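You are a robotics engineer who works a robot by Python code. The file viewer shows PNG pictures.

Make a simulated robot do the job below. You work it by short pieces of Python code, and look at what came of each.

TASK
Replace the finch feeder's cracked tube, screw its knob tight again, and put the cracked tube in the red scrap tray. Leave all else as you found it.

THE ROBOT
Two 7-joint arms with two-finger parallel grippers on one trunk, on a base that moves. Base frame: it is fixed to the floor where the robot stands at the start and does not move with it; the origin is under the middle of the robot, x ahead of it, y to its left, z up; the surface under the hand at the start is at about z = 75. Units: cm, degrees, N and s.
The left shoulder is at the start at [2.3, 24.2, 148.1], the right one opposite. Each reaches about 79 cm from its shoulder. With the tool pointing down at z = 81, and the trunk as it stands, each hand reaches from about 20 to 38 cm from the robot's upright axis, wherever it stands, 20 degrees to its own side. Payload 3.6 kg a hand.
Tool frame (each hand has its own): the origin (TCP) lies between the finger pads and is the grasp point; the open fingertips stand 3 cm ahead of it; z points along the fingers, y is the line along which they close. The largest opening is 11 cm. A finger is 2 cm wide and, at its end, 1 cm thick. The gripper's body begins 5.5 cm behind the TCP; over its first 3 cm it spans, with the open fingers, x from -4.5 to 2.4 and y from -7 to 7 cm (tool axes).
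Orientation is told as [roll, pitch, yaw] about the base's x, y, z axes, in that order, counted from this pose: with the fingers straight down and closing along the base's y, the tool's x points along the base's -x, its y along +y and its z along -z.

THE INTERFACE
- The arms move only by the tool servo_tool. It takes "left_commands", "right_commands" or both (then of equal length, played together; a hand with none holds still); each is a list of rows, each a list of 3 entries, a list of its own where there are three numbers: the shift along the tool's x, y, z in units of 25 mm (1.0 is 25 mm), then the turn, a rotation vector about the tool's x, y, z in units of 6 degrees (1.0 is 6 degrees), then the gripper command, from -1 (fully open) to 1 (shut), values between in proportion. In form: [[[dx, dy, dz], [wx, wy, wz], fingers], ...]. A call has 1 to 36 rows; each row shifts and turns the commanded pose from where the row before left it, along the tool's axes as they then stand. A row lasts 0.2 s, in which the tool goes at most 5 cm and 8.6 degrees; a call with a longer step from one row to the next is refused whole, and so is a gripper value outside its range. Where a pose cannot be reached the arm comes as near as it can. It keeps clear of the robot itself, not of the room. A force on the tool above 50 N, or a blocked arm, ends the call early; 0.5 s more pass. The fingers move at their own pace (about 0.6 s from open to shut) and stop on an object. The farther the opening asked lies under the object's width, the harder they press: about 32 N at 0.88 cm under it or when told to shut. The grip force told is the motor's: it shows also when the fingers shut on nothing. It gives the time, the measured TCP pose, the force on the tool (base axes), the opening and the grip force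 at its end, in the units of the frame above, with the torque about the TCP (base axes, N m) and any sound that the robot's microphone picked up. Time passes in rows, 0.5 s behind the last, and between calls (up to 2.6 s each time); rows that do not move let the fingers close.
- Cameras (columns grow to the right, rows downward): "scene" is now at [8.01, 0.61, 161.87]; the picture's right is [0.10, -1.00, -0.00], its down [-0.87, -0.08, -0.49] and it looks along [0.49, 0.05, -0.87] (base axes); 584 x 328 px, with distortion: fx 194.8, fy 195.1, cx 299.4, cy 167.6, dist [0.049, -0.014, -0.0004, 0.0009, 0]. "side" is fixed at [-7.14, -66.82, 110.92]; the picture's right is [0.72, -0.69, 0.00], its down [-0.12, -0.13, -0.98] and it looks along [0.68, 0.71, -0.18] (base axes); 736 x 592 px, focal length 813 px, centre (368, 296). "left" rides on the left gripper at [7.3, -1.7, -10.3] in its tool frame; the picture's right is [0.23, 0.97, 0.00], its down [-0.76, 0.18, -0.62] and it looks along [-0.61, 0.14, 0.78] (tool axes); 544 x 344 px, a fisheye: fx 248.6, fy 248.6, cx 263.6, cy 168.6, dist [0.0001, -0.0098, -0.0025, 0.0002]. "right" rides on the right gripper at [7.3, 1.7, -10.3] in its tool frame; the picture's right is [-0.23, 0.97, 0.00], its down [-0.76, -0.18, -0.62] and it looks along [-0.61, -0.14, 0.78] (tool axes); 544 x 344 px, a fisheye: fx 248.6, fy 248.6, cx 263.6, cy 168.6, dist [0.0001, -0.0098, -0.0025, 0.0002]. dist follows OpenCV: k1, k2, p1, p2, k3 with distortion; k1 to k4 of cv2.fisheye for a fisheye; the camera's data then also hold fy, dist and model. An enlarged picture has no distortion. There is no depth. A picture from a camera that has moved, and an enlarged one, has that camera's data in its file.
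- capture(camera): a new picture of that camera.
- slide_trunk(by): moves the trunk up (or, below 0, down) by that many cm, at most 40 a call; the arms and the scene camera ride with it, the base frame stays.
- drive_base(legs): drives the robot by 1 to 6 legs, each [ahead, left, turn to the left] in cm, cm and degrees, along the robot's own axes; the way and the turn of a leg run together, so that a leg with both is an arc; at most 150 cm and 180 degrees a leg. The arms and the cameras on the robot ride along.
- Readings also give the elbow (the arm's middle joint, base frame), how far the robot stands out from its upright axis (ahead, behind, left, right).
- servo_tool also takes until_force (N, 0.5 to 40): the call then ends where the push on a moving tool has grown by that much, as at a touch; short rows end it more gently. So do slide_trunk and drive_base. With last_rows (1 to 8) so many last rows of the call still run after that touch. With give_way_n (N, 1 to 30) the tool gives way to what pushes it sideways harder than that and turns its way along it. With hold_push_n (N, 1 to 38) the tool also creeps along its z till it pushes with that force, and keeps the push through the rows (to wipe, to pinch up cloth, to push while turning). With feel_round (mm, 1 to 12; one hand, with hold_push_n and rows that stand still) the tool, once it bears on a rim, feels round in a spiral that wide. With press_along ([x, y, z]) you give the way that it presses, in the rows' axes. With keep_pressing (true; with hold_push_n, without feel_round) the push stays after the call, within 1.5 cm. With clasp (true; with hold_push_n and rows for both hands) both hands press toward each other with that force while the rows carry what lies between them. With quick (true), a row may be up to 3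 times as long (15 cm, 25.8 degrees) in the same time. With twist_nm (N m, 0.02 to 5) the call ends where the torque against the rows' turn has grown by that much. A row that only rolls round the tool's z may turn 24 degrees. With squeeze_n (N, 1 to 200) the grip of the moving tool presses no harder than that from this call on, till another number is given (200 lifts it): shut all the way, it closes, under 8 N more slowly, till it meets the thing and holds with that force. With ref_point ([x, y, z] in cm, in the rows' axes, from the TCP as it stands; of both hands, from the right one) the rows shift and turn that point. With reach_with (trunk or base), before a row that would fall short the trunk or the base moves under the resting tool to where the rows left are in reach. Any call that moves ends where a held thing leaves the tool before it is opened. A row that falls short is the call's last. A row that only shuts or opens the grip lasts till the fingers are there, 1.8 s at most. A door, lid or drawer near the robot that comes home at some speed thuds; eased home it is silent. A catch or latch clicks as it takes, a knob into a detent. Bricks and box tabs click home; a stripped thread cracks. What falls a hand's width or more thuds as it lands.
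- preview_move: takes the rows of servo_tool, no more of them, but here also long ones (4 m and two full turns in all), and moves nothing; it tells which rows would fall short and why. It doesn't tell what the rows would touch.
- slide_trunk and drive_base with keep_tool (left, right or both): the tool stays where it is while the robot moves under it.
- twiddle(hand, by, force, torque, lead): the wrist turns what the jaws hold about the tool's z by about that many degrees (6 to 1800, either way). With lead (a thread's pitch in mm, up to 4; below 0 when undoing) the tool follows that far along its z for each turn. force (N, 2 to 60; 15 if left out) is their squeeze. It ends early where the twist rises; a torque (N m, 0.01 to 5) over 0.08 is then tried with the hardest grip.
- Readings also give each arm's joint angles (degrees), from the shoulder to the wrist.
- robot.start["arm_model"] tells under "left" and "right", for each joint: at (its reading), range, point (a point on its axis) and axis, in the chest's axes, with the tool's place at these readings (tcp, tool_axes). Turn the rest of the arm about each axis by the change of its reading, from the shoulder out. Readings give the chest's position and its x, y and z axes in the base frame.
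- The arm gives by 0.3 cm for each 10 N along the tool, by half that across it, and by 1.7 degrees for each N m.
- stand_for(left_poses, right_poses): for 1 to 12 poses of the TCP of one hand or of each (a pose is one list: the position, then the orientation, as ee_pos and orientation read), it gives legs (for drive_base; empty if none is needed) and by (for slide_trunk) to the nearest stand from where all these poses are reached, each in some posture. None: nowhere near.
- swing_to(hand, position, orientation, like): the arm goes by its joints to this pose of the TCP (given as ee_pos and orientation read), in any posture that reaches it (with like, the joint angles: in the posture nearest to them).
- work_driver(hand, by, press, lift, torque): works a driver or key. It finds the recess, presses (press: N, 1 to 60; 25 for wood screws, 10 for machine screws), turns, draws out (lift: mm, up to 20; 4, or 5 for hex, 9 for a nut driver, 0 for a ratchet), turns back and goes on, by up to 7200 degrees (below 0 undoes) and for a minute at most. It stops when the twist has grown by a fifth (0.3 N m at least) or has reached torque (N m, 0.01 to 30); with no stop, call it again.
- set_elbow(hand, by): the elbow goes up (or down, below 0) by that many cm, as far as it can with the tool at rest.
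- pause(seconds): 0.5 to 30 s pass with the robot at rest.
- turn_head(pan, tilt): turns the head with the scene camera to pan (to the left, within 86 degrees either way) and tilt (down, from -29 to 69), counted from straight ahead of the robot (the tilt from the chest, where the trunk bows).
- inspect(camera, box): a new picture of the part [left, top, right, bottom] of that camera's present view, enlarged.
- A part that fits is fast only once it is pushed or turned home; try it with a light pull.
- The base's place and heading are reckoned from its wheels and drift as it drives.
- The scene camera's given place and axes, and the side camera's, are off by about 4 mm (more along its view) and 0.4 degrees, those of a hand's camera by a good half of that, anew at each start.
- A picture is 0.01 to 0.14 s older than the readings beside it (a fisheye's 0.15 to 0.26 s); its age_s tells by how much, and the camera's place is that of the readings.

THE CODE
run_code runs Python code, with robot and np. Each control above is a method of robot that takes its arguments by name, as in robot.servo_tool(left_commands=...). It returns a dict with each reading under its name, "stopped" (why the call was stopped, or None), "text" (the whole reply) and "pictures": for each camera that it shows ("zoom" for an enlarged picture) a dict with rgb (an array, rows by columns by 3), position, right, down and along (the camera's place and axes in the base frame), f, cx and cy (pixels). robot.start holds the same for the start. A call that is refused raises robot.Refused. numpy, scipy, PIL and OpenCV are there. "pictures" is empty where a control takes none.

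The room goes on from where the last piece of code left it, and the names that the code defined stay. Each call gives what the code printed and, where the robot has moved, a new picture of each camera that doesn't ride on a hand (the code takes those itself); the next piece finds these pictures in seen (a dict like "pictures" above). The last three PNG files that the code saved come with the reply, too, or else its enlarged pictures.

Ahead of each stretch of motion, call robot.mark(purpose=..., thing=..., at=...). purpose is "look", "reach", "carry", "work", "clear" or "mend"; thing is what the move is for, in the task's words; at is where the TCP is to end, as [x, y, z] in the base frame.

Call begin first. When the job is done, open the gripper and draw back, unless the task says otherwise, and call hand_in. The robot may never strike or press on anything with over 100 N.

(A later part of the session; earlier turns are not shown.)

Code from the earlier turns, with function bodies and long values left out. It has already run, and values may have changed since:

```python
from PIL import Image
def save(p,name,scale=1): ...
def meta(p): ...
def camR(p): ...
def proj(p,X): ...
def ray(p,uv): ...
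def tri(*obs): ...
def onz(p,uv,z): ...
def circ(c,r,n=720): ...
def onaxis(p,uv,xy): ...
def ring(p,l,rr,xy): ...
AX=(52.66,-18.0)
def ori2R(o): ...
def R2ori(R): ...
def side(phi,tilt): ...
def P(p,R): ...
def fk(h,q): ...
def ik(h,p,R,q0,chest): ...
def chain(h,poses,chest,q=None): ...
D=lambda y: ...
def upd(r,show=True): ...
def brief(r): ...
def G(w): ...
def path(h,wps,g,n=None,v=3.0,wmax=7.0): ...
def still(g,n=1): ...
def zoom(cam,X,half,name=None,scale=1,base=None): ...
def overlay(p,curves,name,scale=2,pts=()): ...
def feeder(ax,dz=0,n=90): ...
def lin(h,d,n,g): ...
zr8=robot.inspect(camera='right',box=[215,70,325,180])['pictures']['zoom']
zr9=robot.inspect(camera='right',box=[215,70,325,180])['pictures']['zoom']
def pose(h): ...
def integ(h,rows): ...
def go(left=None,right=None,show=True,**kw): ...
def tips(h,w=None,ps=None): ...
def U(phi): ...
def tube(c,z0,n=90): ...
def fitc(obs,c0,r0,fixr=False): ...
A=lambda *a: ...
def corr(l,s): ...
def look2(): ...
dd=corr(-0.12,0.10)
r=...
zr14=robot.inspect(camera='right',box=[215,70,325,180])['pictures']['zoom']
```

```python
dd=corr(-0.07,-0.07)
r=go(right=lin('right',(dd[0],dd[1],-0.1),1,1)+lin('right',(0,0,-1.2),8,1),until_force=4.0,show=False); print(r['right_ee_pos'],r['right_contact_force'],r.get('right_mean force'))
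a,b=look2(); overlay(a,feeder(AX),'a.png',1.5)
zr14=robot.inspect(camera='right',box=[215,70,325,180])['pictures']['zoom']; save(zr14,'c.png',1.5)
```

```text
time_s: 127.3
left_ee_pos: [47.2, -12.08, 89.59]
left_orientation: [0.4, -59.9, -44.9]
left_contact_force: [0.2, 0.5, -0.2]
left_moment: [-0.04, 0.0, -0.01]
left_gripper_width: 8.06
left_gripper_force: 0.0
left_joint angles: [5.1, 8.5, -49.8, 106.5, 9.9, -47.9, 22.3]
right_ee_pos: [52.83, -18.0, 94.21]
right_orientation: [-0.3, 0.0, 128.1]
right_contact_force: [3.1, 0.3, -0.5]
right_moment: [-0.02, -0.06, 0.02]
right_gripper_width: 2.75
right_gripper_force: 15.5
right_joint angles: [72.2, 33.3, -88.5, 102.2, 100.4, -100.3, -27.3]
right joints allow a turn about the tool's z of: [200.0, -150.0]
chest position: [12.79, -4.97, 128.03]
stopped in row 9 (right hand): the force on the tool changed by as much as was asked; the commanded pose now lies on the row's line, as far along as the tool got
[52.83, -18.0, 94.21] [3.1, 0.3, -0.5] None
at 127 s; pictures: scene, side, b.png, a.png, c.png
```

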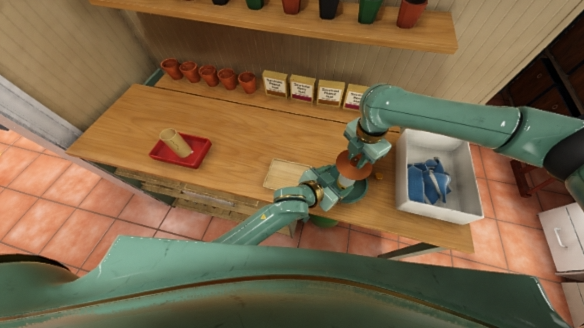

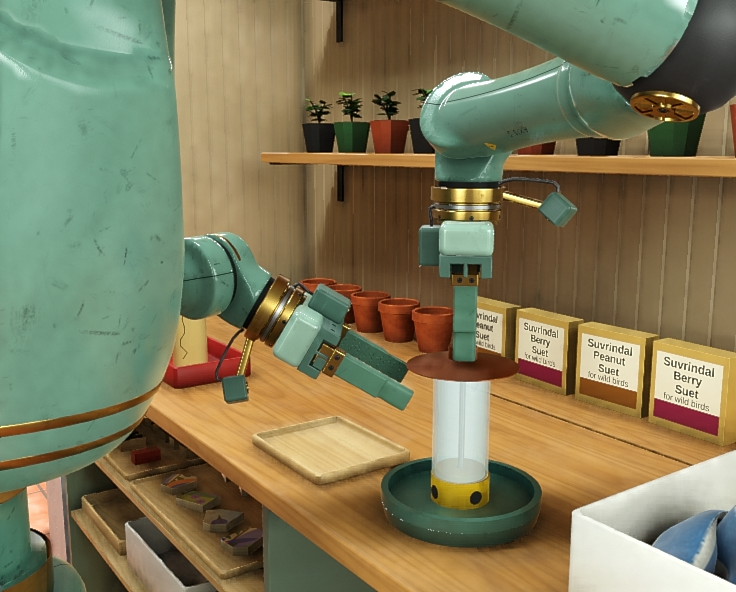

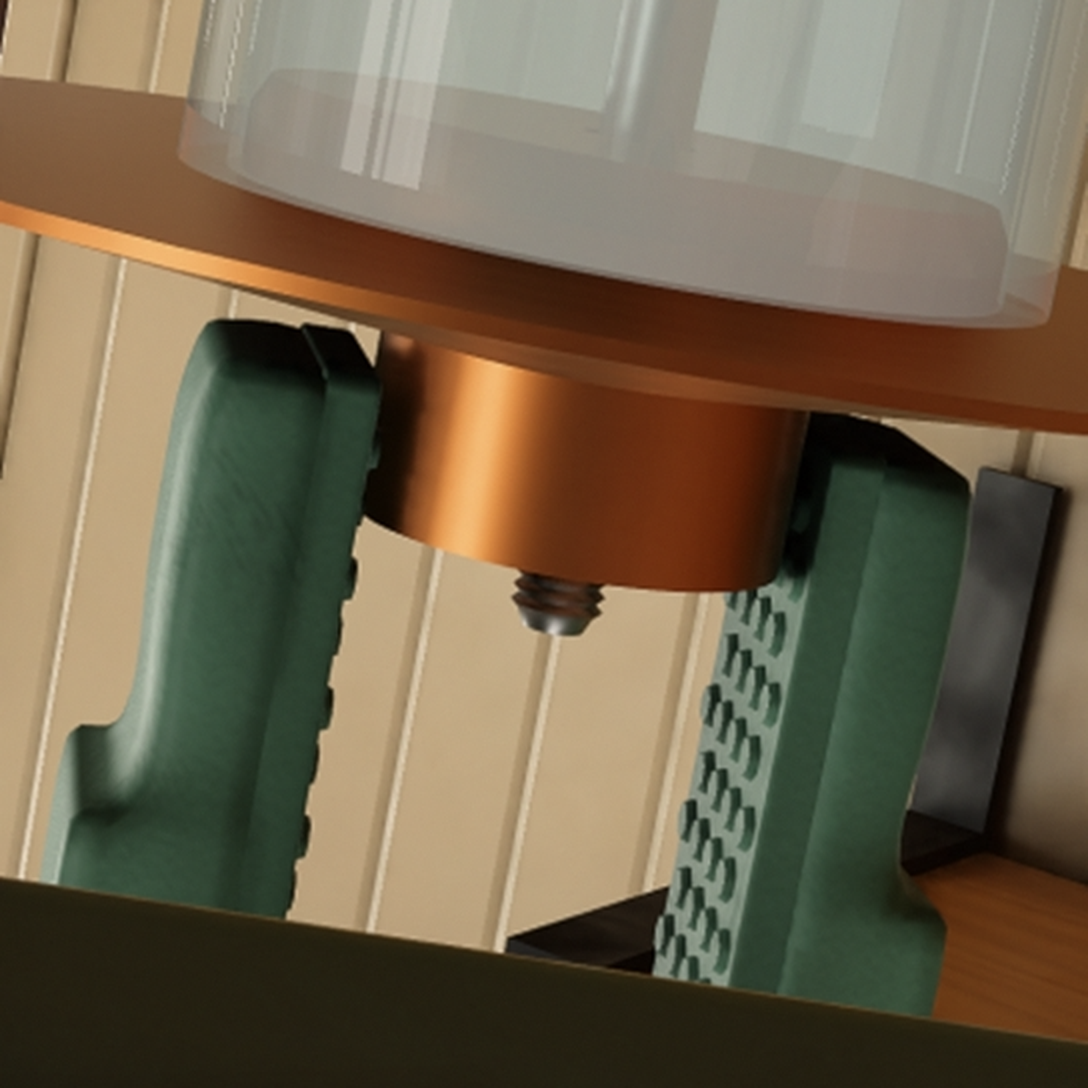

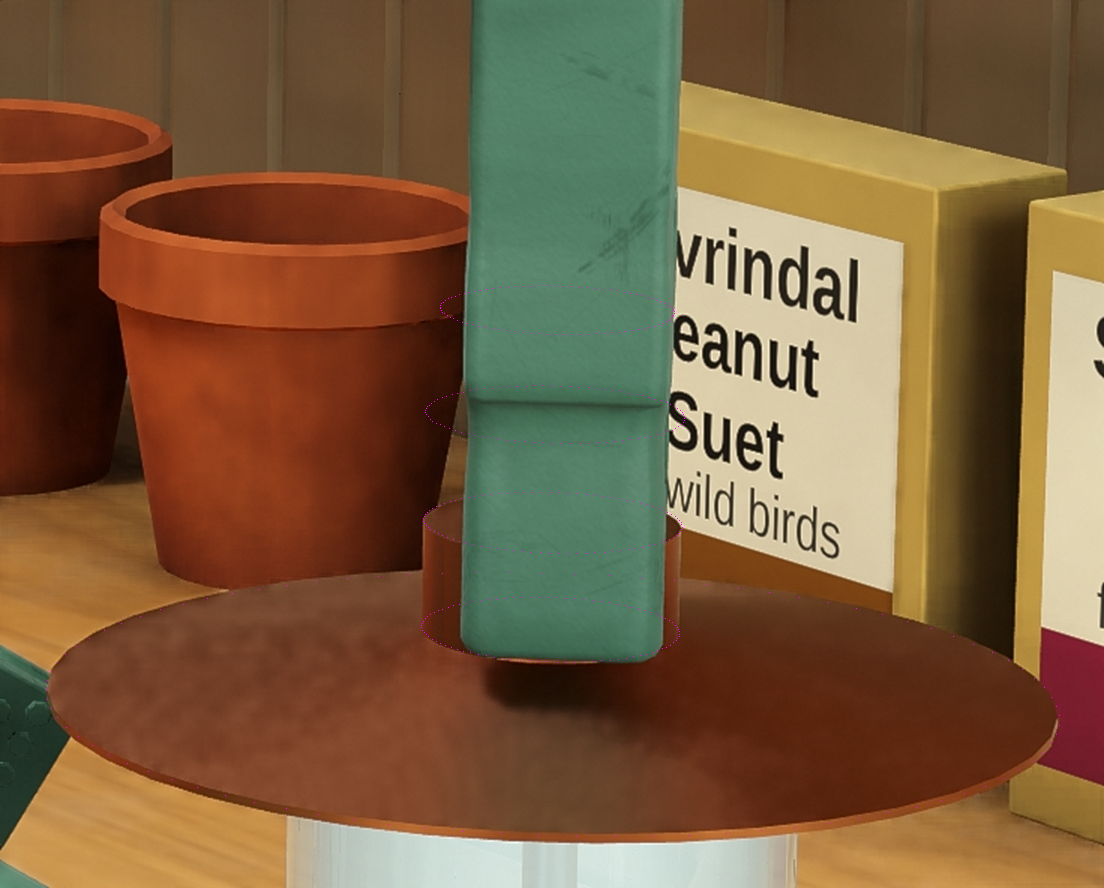

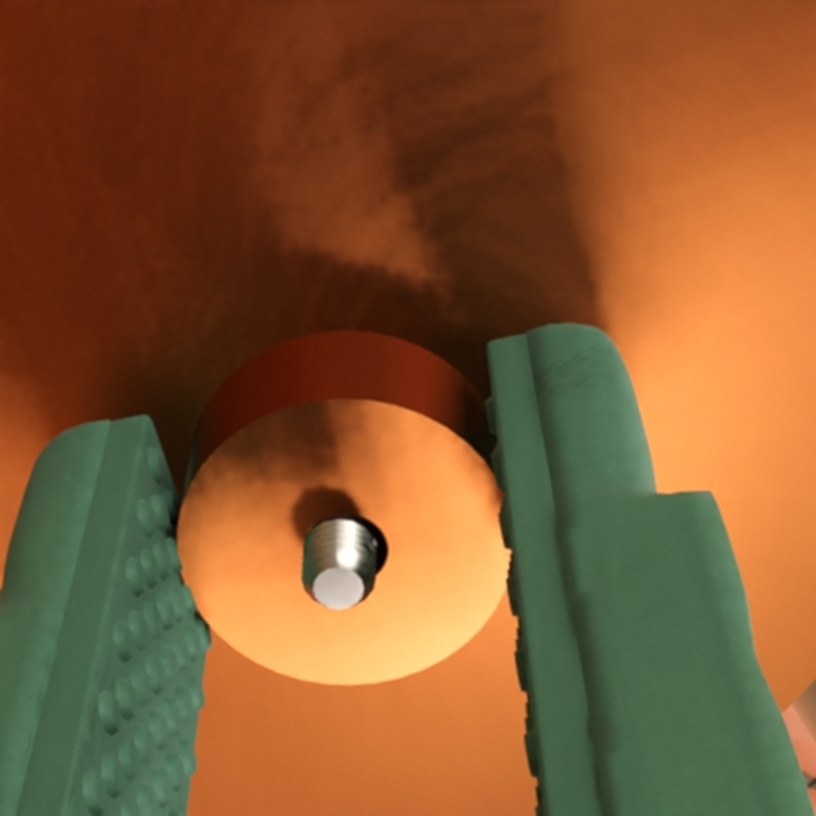

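```python
robot.mark(purpose='clear',thing="finch feeder's roof",at=[52.85,-17.95,97])
r=go(right=still(G(4.6),1),show=False)
robot.mark(purpose='reach',thing="finch feeder's knob",at=[56.48,-30.2,78.9])
K=np.array([56.48,-30.2]); p0=pose('right')[0]
rr=path('right',[(np.r_[p0[:2],97.0],D(128)),((54.3,-23,97.8),None),((56.3,-29.6,93),None),(np.r_[K,84],None),(np.r_[K,79.7],None)],G(4.6),v=2.2)+lin('right',(0,0,-0.6),1,G(4.6))+still(G(4.6),2)
r=go(right=rr,show=False); print(r['right_ee_pos'],r['right_orientation'],r['right_mean force'])
zr15=robot.inspect(camera='right',box=[215,70,325,180])['pictures']['zoom']
Image.fromarray(np.hstack([zr9['rgb'],zr15['rgb']]).astype('uint8')).save('a.png')
zs29=zoom('side',(52.7,-18,93),62); overlay(zs29,feeder(AX),'b.png',1.5)
```

```text
[56.49, -30.0, 79.12] [0.1, -0.3, 128.2] [0.7, 0.13, -0.12]
at 132 s; pictures: scene, side, a.png, b.png
```

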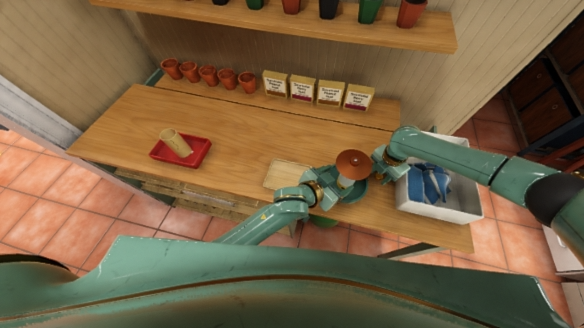

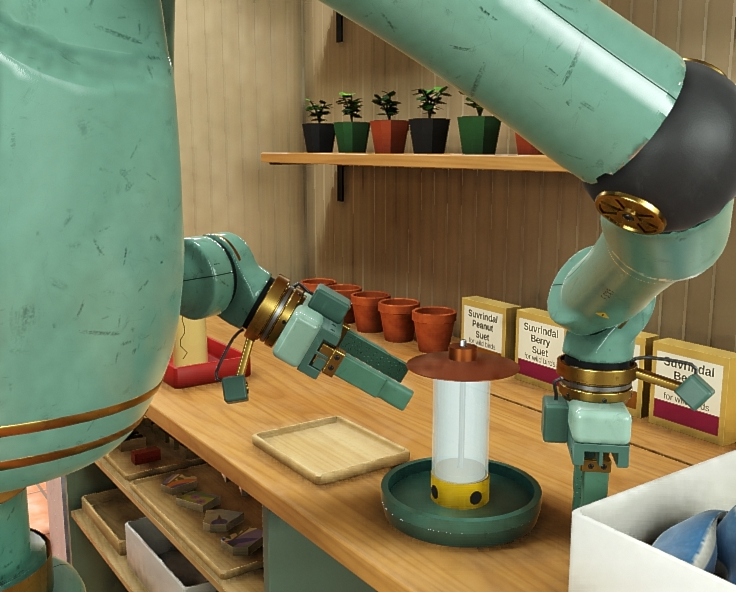

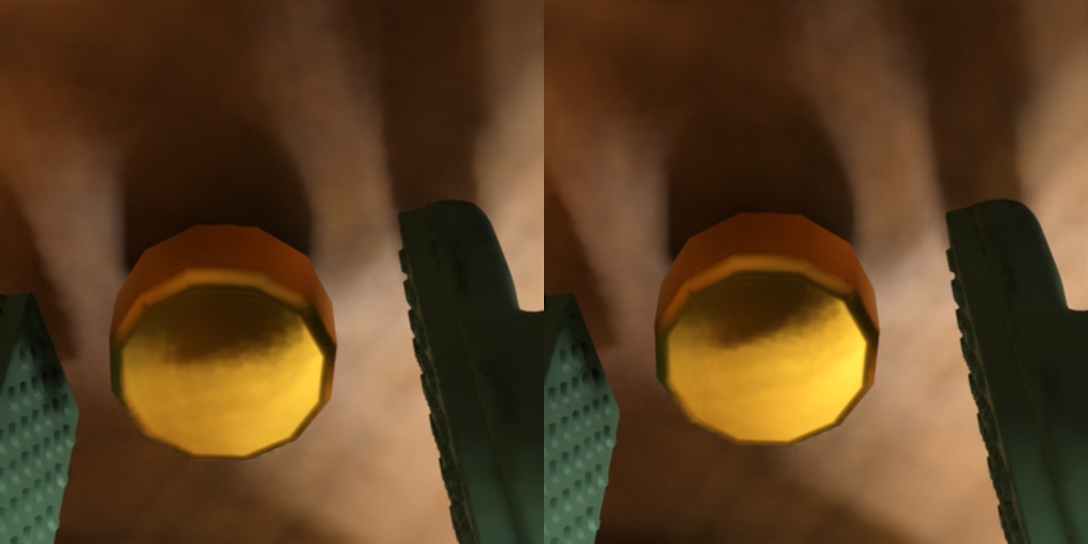

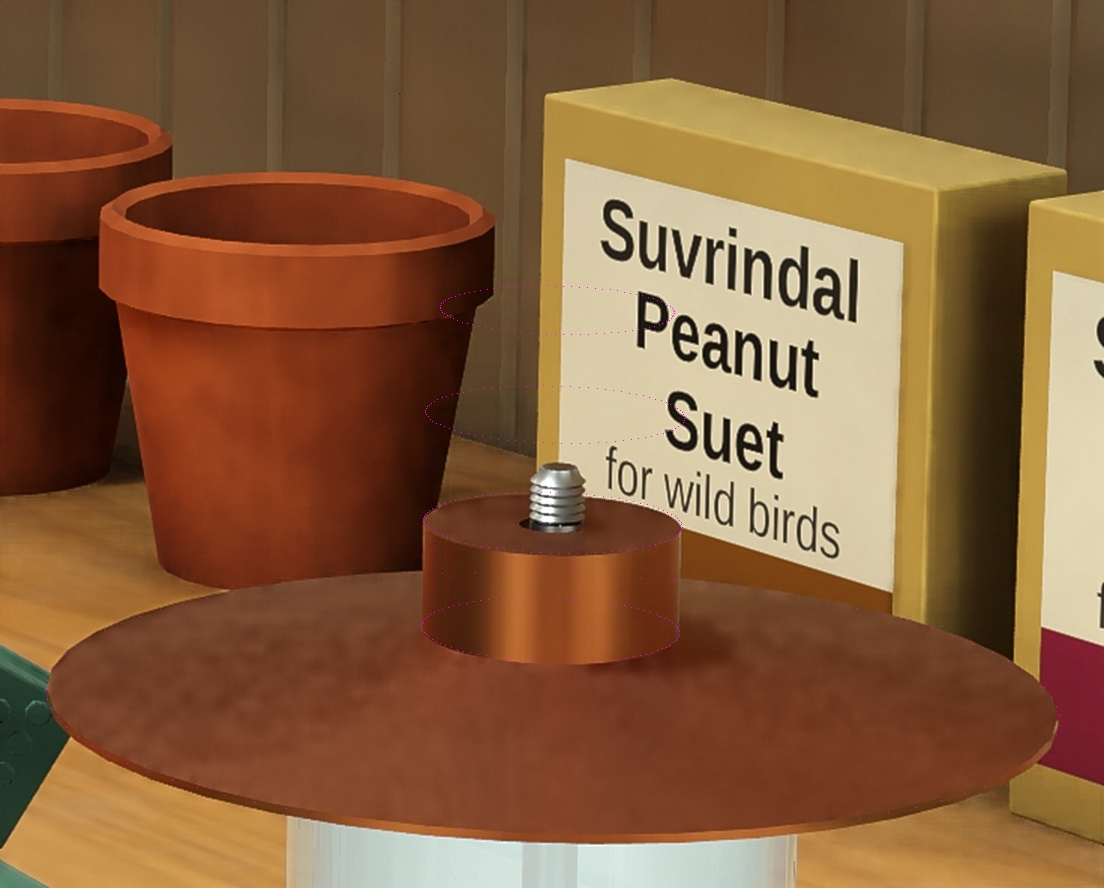

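```python
r=go(right=[[[0.13/2.5,0,0.2/2.5],[0,0,0],G(3.4)]]+still(1,1),squeeze_n=20,show=False); print(r['right_ee_pos'],r['right_gripper_width'])
zr16=robot.inspect(camera='right',box=[215,70,325,180])['pictures']['zoom']
assert 2.5<r['right_gripper_width']<2.9
robot.mark(purpose='carry',thing="finch feeder's knob",at=[52.88,-17.85,96.5])
p0=pose('right')[0]; A2=np.array([52.88,-17.85])
rr=path('right',[(p0+(0,0,4),D(132)),((56.3,-29.6,94),D(170)),((54.3,-23,98.6),D(200)),(np.r_[A2,98.2],D(220))],1,v=2.3)+still(1,0)
r=go(right=rr+[[[0,0,0.35/2.5],[0,0,0],1]]*2+still(1,2),show=False); print(r['right_ee_pos'],r['right_orientation'],r['right_mean force'])
a,b=look2()
zr17=robot.inspect(camera='right',box=[215,70,325,180])['pictures']['zoom']
Image.fromarray(np.hstack([zr8['rgb'],zr16['rgb'],zr17['rgb']]).astype('uint8')).save('c.png')
```

```text
[56.52, -30.28, 79.03] 2.68
[52.99, -17.81, 97.53] [-0.1, -0.5, -140.1] [0.17, -0.09, -1.05]
at 137 s; pictures: scene, side, a.png, b.png, c.png
```

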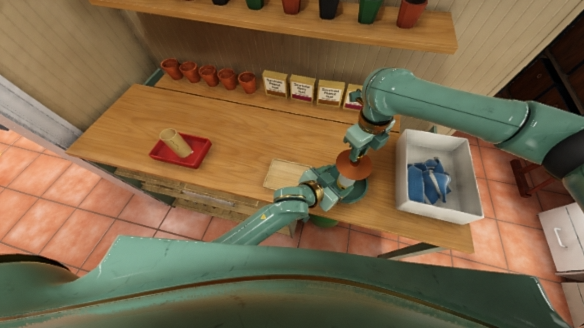

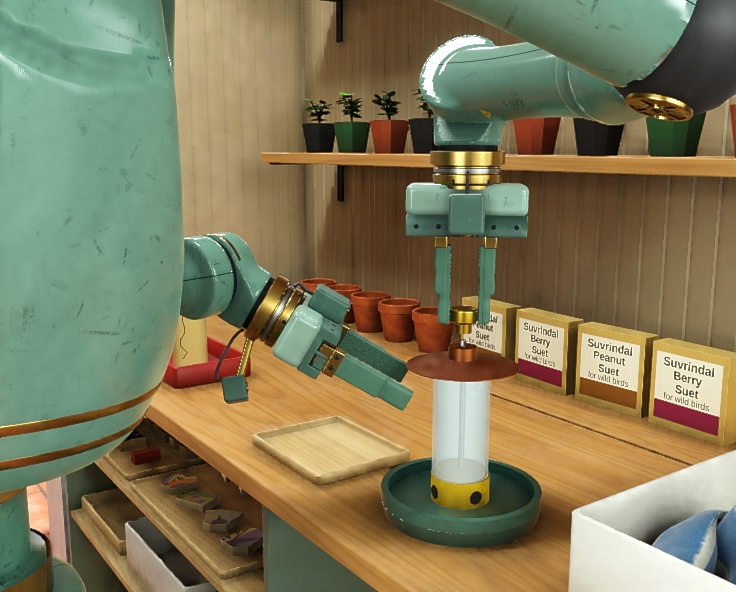

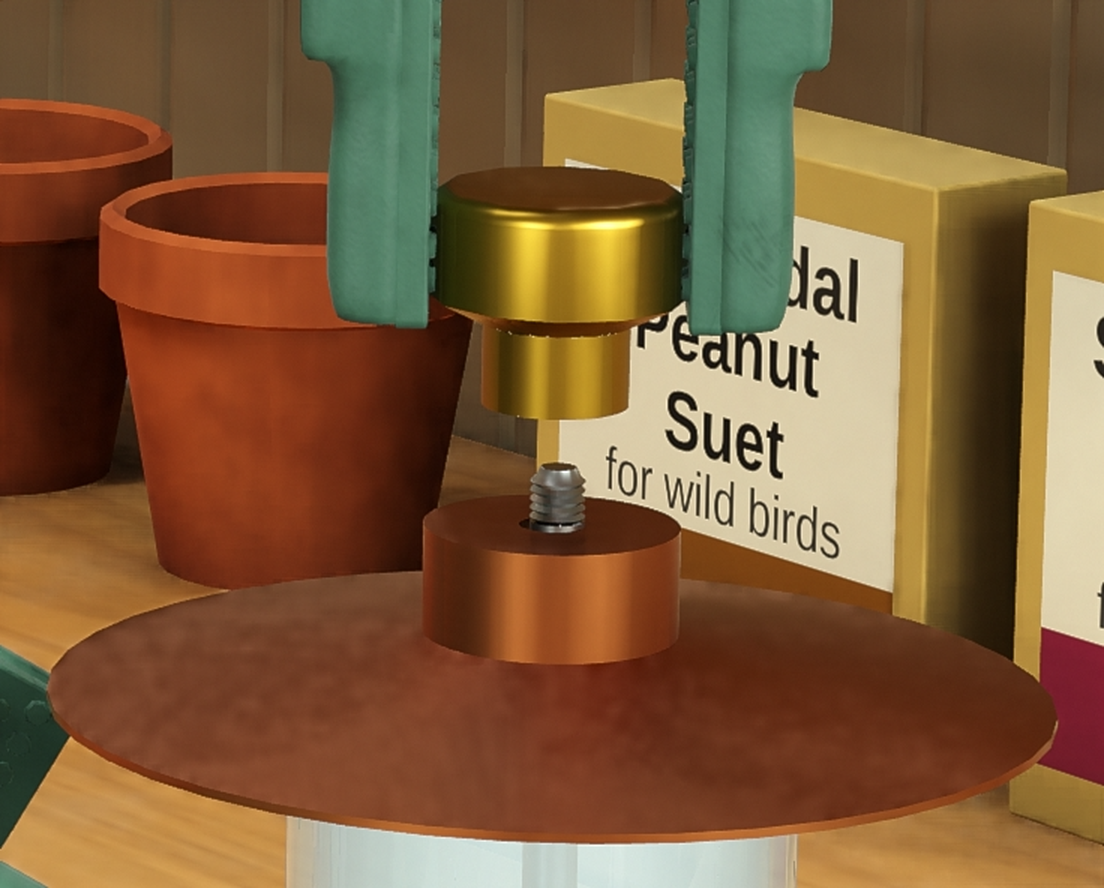

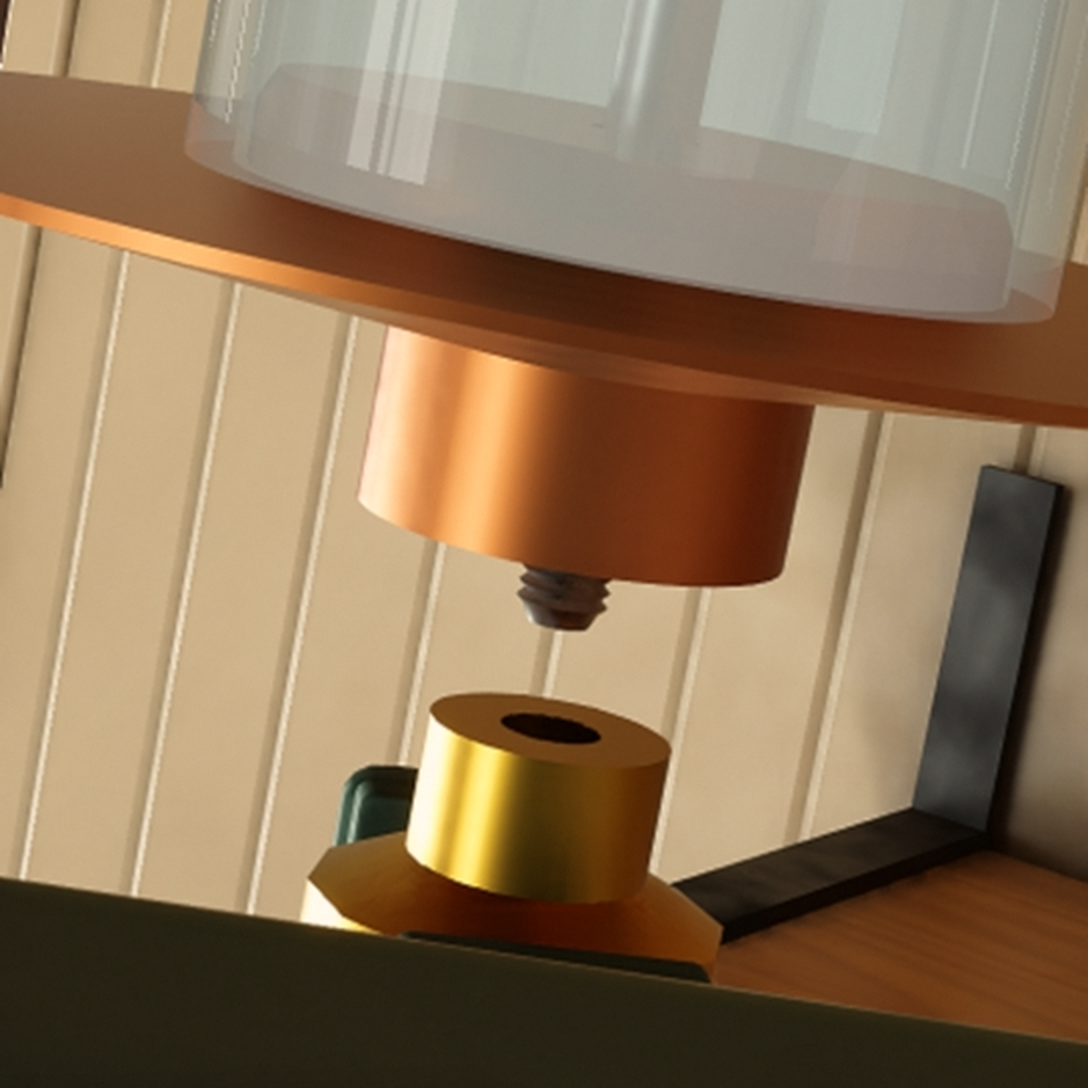

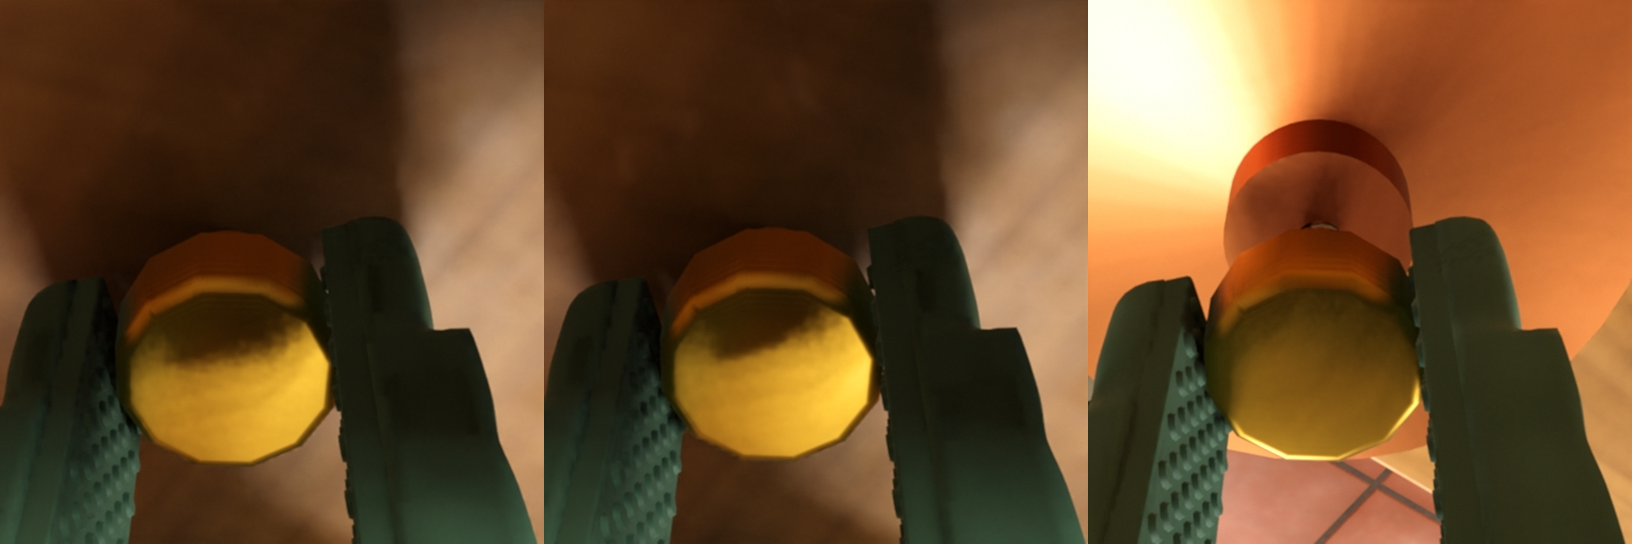

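```python
dd=corr(-0.07,0.04)
r=go(right=lin('right',(dd[0],dd[1],-0.25),1,1)+lin('right',(0,0,-1.1),8,1),until_force=3.5)
a,b=look2()
```

```text
time_s: 138.9
left_ee_pos: [47.17, -12.08, 89.6]
left_orientation: [0.4, -59.9, -44.9]
left_contact_force: [0.1, 0.1, -0.3]
left_moment: [0.01, -0.01, -0.02]
left_gripper_width: 8.06
left_gripper_force: 0.1
left_joint angles: [5.1, 8.5, -49.8, 106.5, 9.9, -47.8, 22.3]
right_ee_pos: [52.87, -17.88, 96.63]
right_orientation: [-0.1, -0.5, -140.1]
right_contact_force: [-0.8, 0.2, -1.6]
right_moment: [-0.01, 0.0, -0.02]
right_gripper_width: 2.65
right_gripper_force: 18.6
right_joint angles: [70.5, 33.0, -82.3, 103.6, 104.6, -108.8, -115.5]
right joints allow a turn about the tool's z of: [310.0, -60.0]
chest position: [12.76, -4.98, 128.03]
stopped in row 8 (right hand): the force on the tool changed by as much as was asked; the commanded pose now lies on the row's line, as far along as the tool got
at 139 s; pictures: scene, side, a.png, b.png
```

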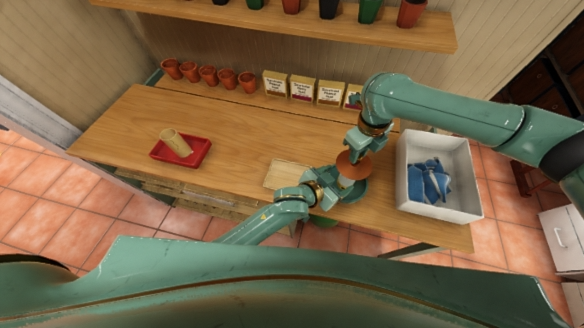

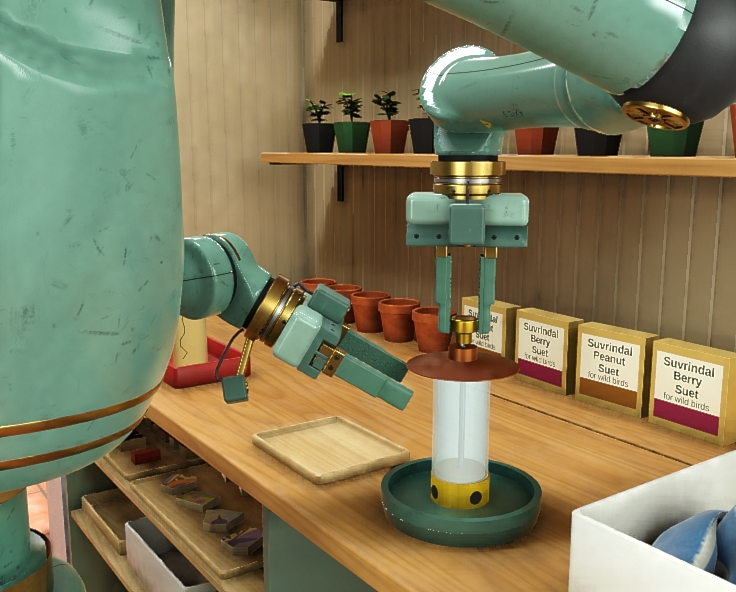

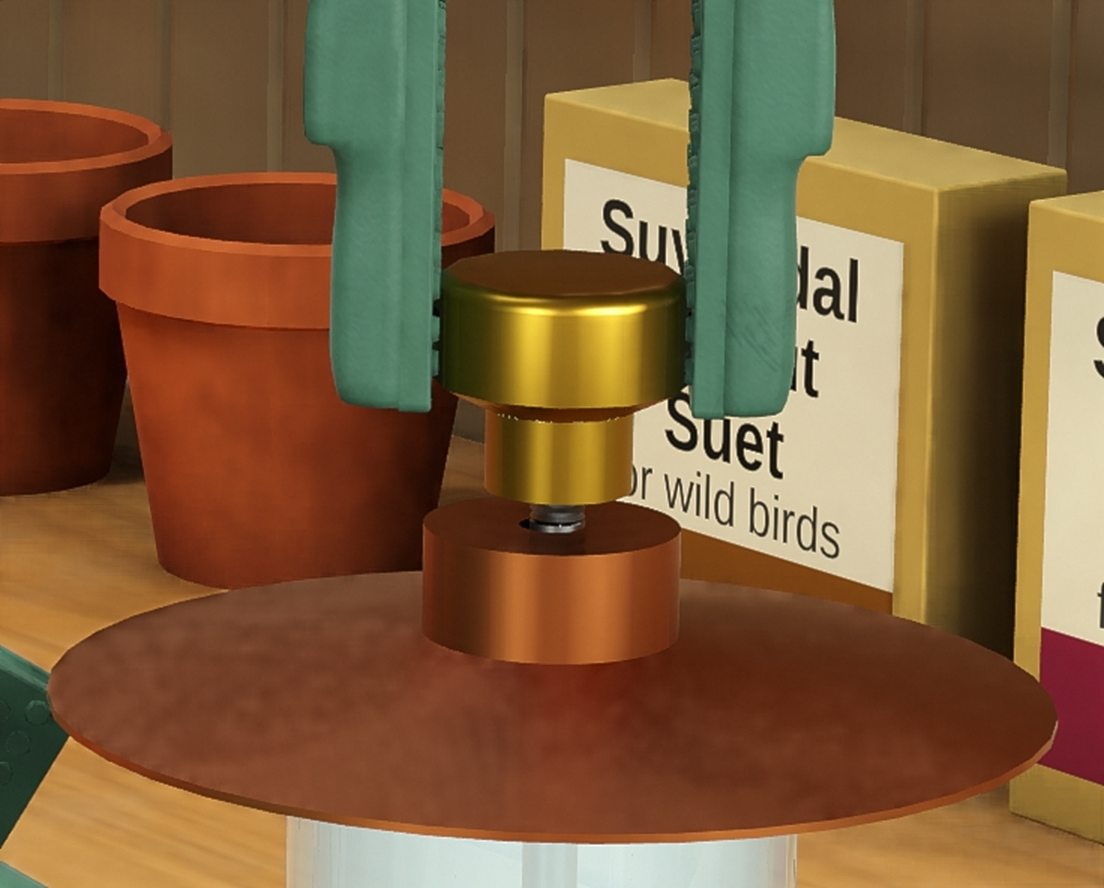

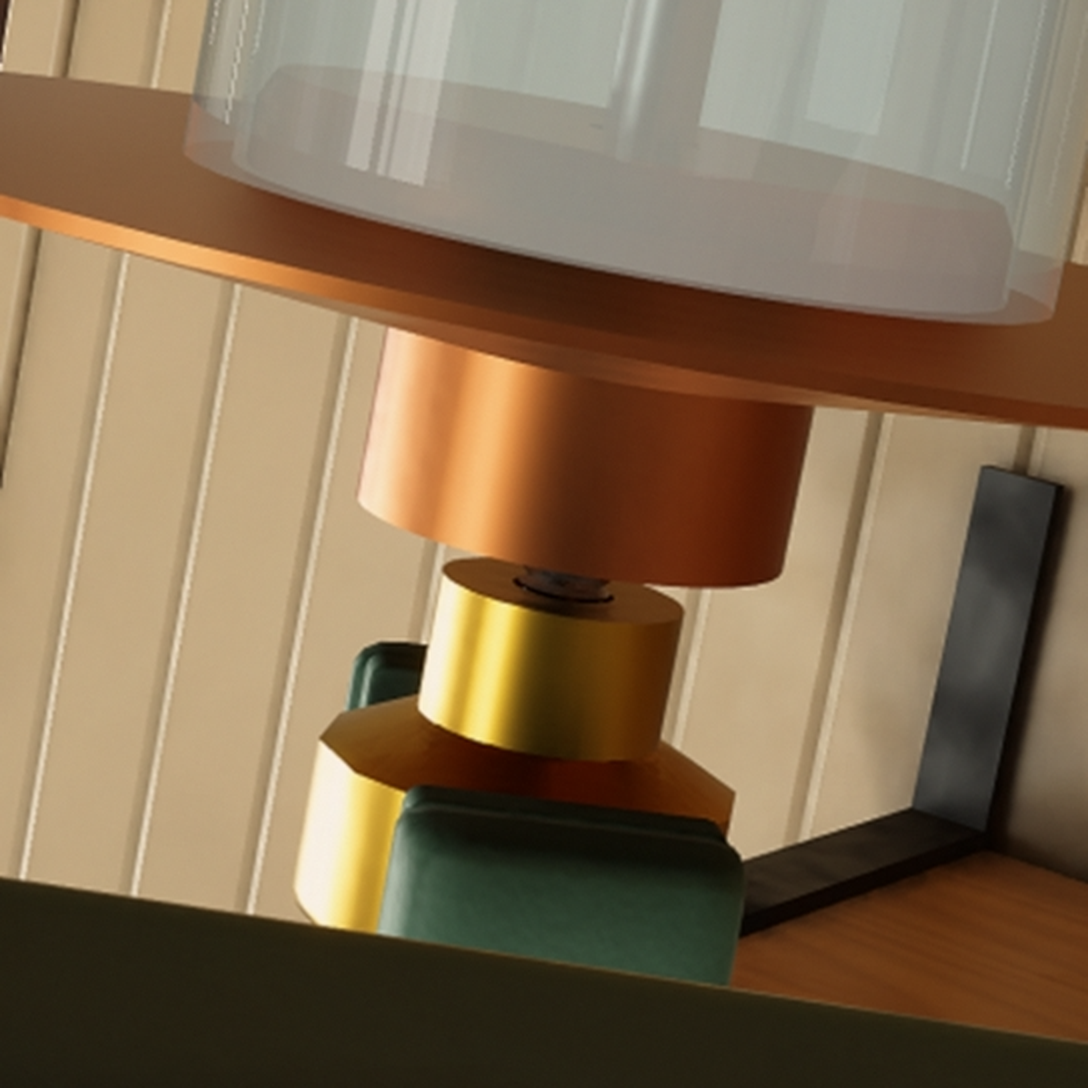

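```python
robot.mark(purpose='work',thing="finch feeder's knob",at=[52.87,-17.87,96.2])
rr=[[[0,0,0],[0,0,w/6],1] for w in [6,12]+[18]*13+[12,6]]
print(robot.preview_move(right_commands=rr)['text'])
r=go(right=rr,hold_push_n=3,twist_nm=0.15)
a,b=look2(); overlay(a,feeder(AX),'a.png',1.5)
```

```text
every row is in reach
time_s: 142.8
left_ee_pos: [47.17, -12.08, 89.6]
left_orientation: [0.4, -59.9, -44.9]
left_contact_force: [0.2, 0.2, -1.1]
left_moment: [-0.01, 0.04, -0.03]
left_gripper_width: 8.06
left_gripper_force: 0.1
left_joint angles: [5.1, 8.5, -49.8, 106.5, 9.9, -47.8, 22.3]
right_ee_pos: [52.81, -17.86, 96.59]
right_orientation: [0.1, -0.1, -50.1]
right_contact_force: [-1.5, -0.1, 2.1]
right_moment: [0.01, -0.01, 0.04]
right_gripper_width: 2.65
right_gripper_force: 18.3
right_joint angles: [88.9, 32.1, -106.0, 104.0, 105.8, -86.5, 149.3]
right joints allow a turn about the tool's z of: [40.0, -330.0]
chest position: [12.75, -4.97, 128.03]
at 143 s; pictures: scene, side, b.png, a.png
```

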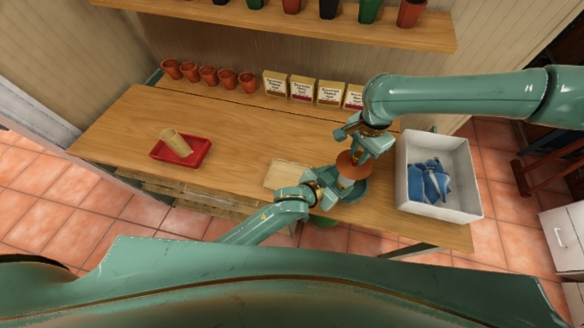

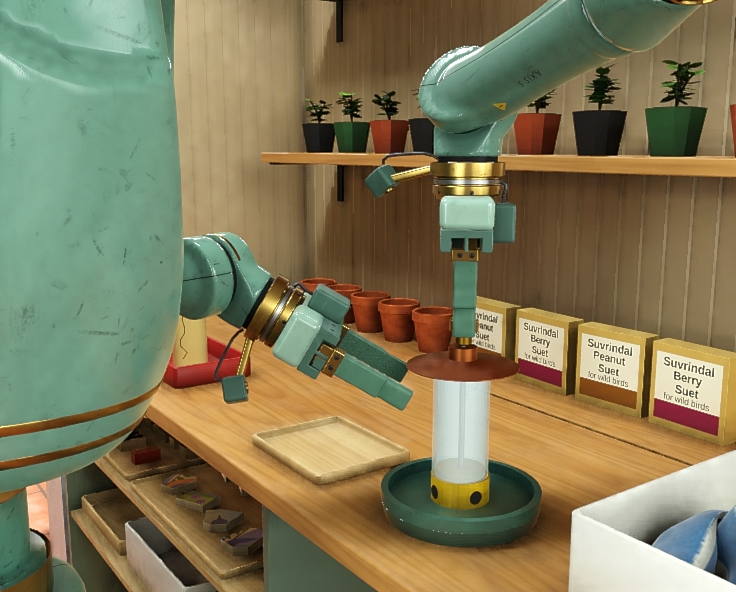

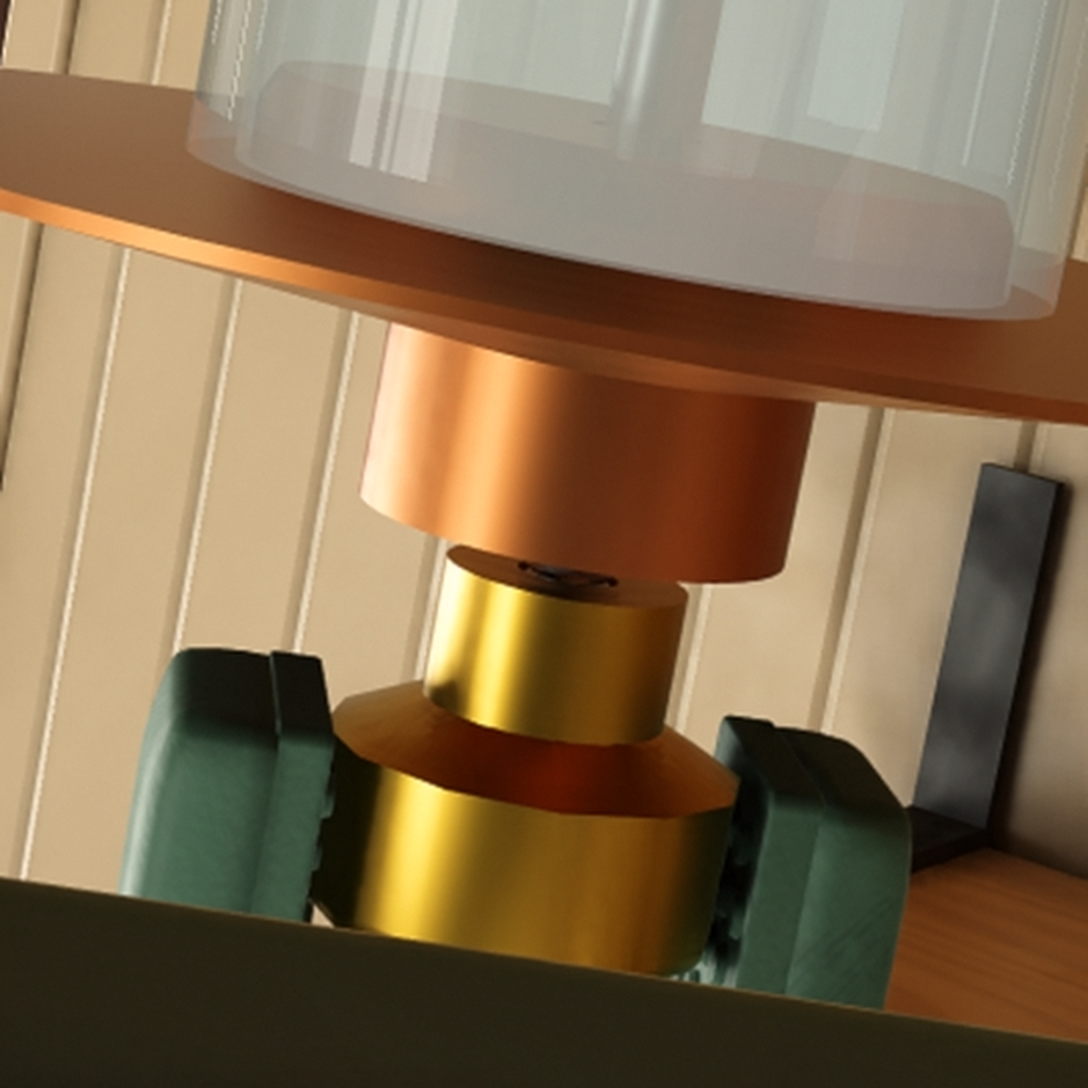

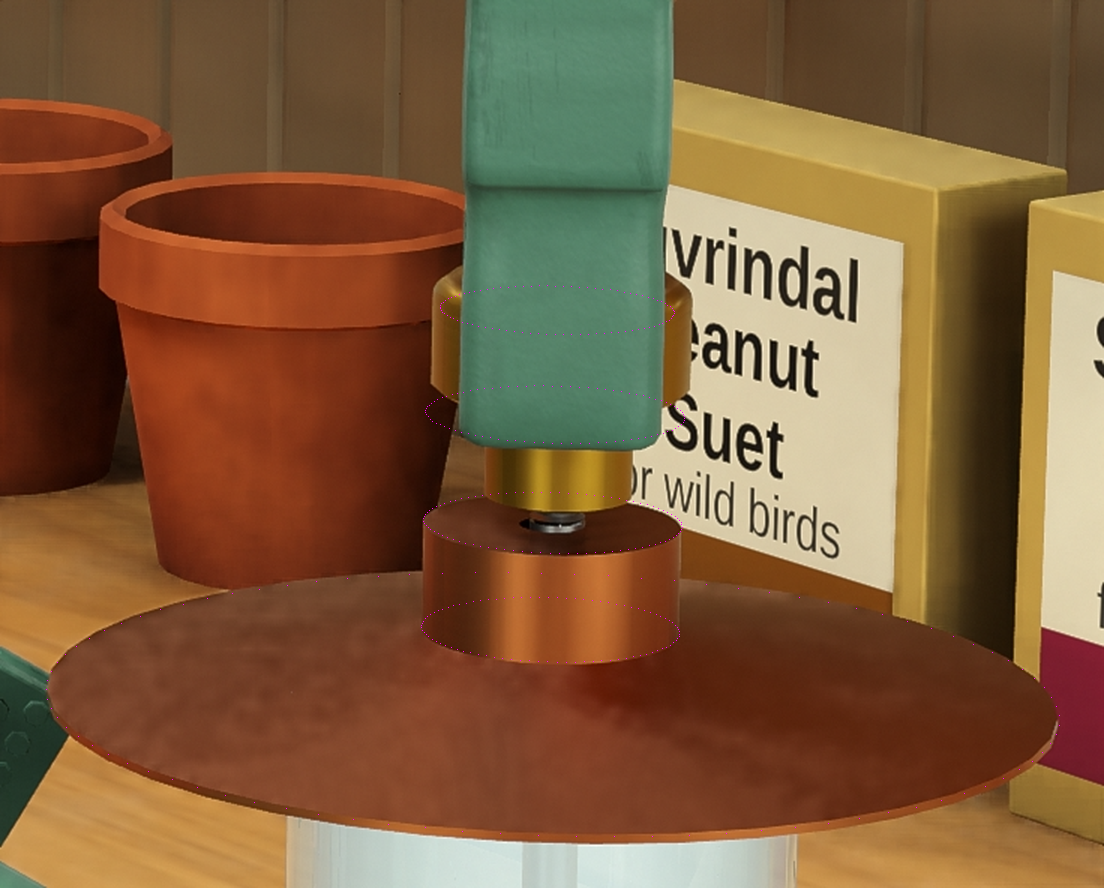

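```python
prim=np.r_[np.array([52.82,-17.88])-9.6*U(-44.6),80.25]
robot.mark(purpose='reach',thing="finch feeder's dish",at=prim.tolist())
lr=path('left',[(prim+(0,0,0.9),side(-44.6,30))],lambda s:G(8-6.2*min(1,s*1.5)),n=6)
print(robot.preview_move(left_commands=lr)['text'])
r=go(left=lr,show=False); print(r['left_ee_pos'],r['left_contact_force'])
robot.mark(purpose='work',thing="finch feeder's dish",at=prim.tolist())
r=go(left=still(G(1.8),7),hold_push_n=8,keep_pressing=True,press_along=[0.866,0,0.5])
zs30=zoom('side',(48,-13,82),130); overlay(zs30,feeder(AX),'a.png',1.5)
zc13=zoom('scene',(50,-15,82),50,'b.png',2)
```

```text
every row is in reach
[45.97, -11.25, 81.11] [0.1, 0.3, 0.0]
time_s: 146.2
left_ee_pos: [45.97, -11.29, 80.16]
left_orientation: [0.0, -60.4, -44.5]
left_contact_force: [0.0, 0.0, 7.6]
left_mean force: [-0.05, -0.1, 4.16]
left_still pressing with: 8
left_moment: [-0.02, -0.11, 0.02]
left_gripper_width: 1.81
left_gripper_force: 0.0
left_joint angles: [2.8, 8.2, -49.6, 88.7, -0.7, -24.8, 19.0]
right_ee_pos: [52.82, -17.86, 96.59]
right_orientation: [0.1, 0.0, -49.9]
right_contact_force: [0.5, 0.0, 1.6]
right_mean force: [-0.12, -0.35, 0.96]
right_moment: [0.01, 0.03, 0.01]
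right_gripper_width: 2.65
right_gripper_force: 18.5
right_joint angles: [88.9, 32.1, -106.0, 103.9, 105.8, -86.6, 149.1]
left joints allow a turn about the tool's z of: [320.0, -60.0]
chest position: [12.71, -4.96, 128.03]
at 146 s; pictures: scene, side, a.png, b.png
```

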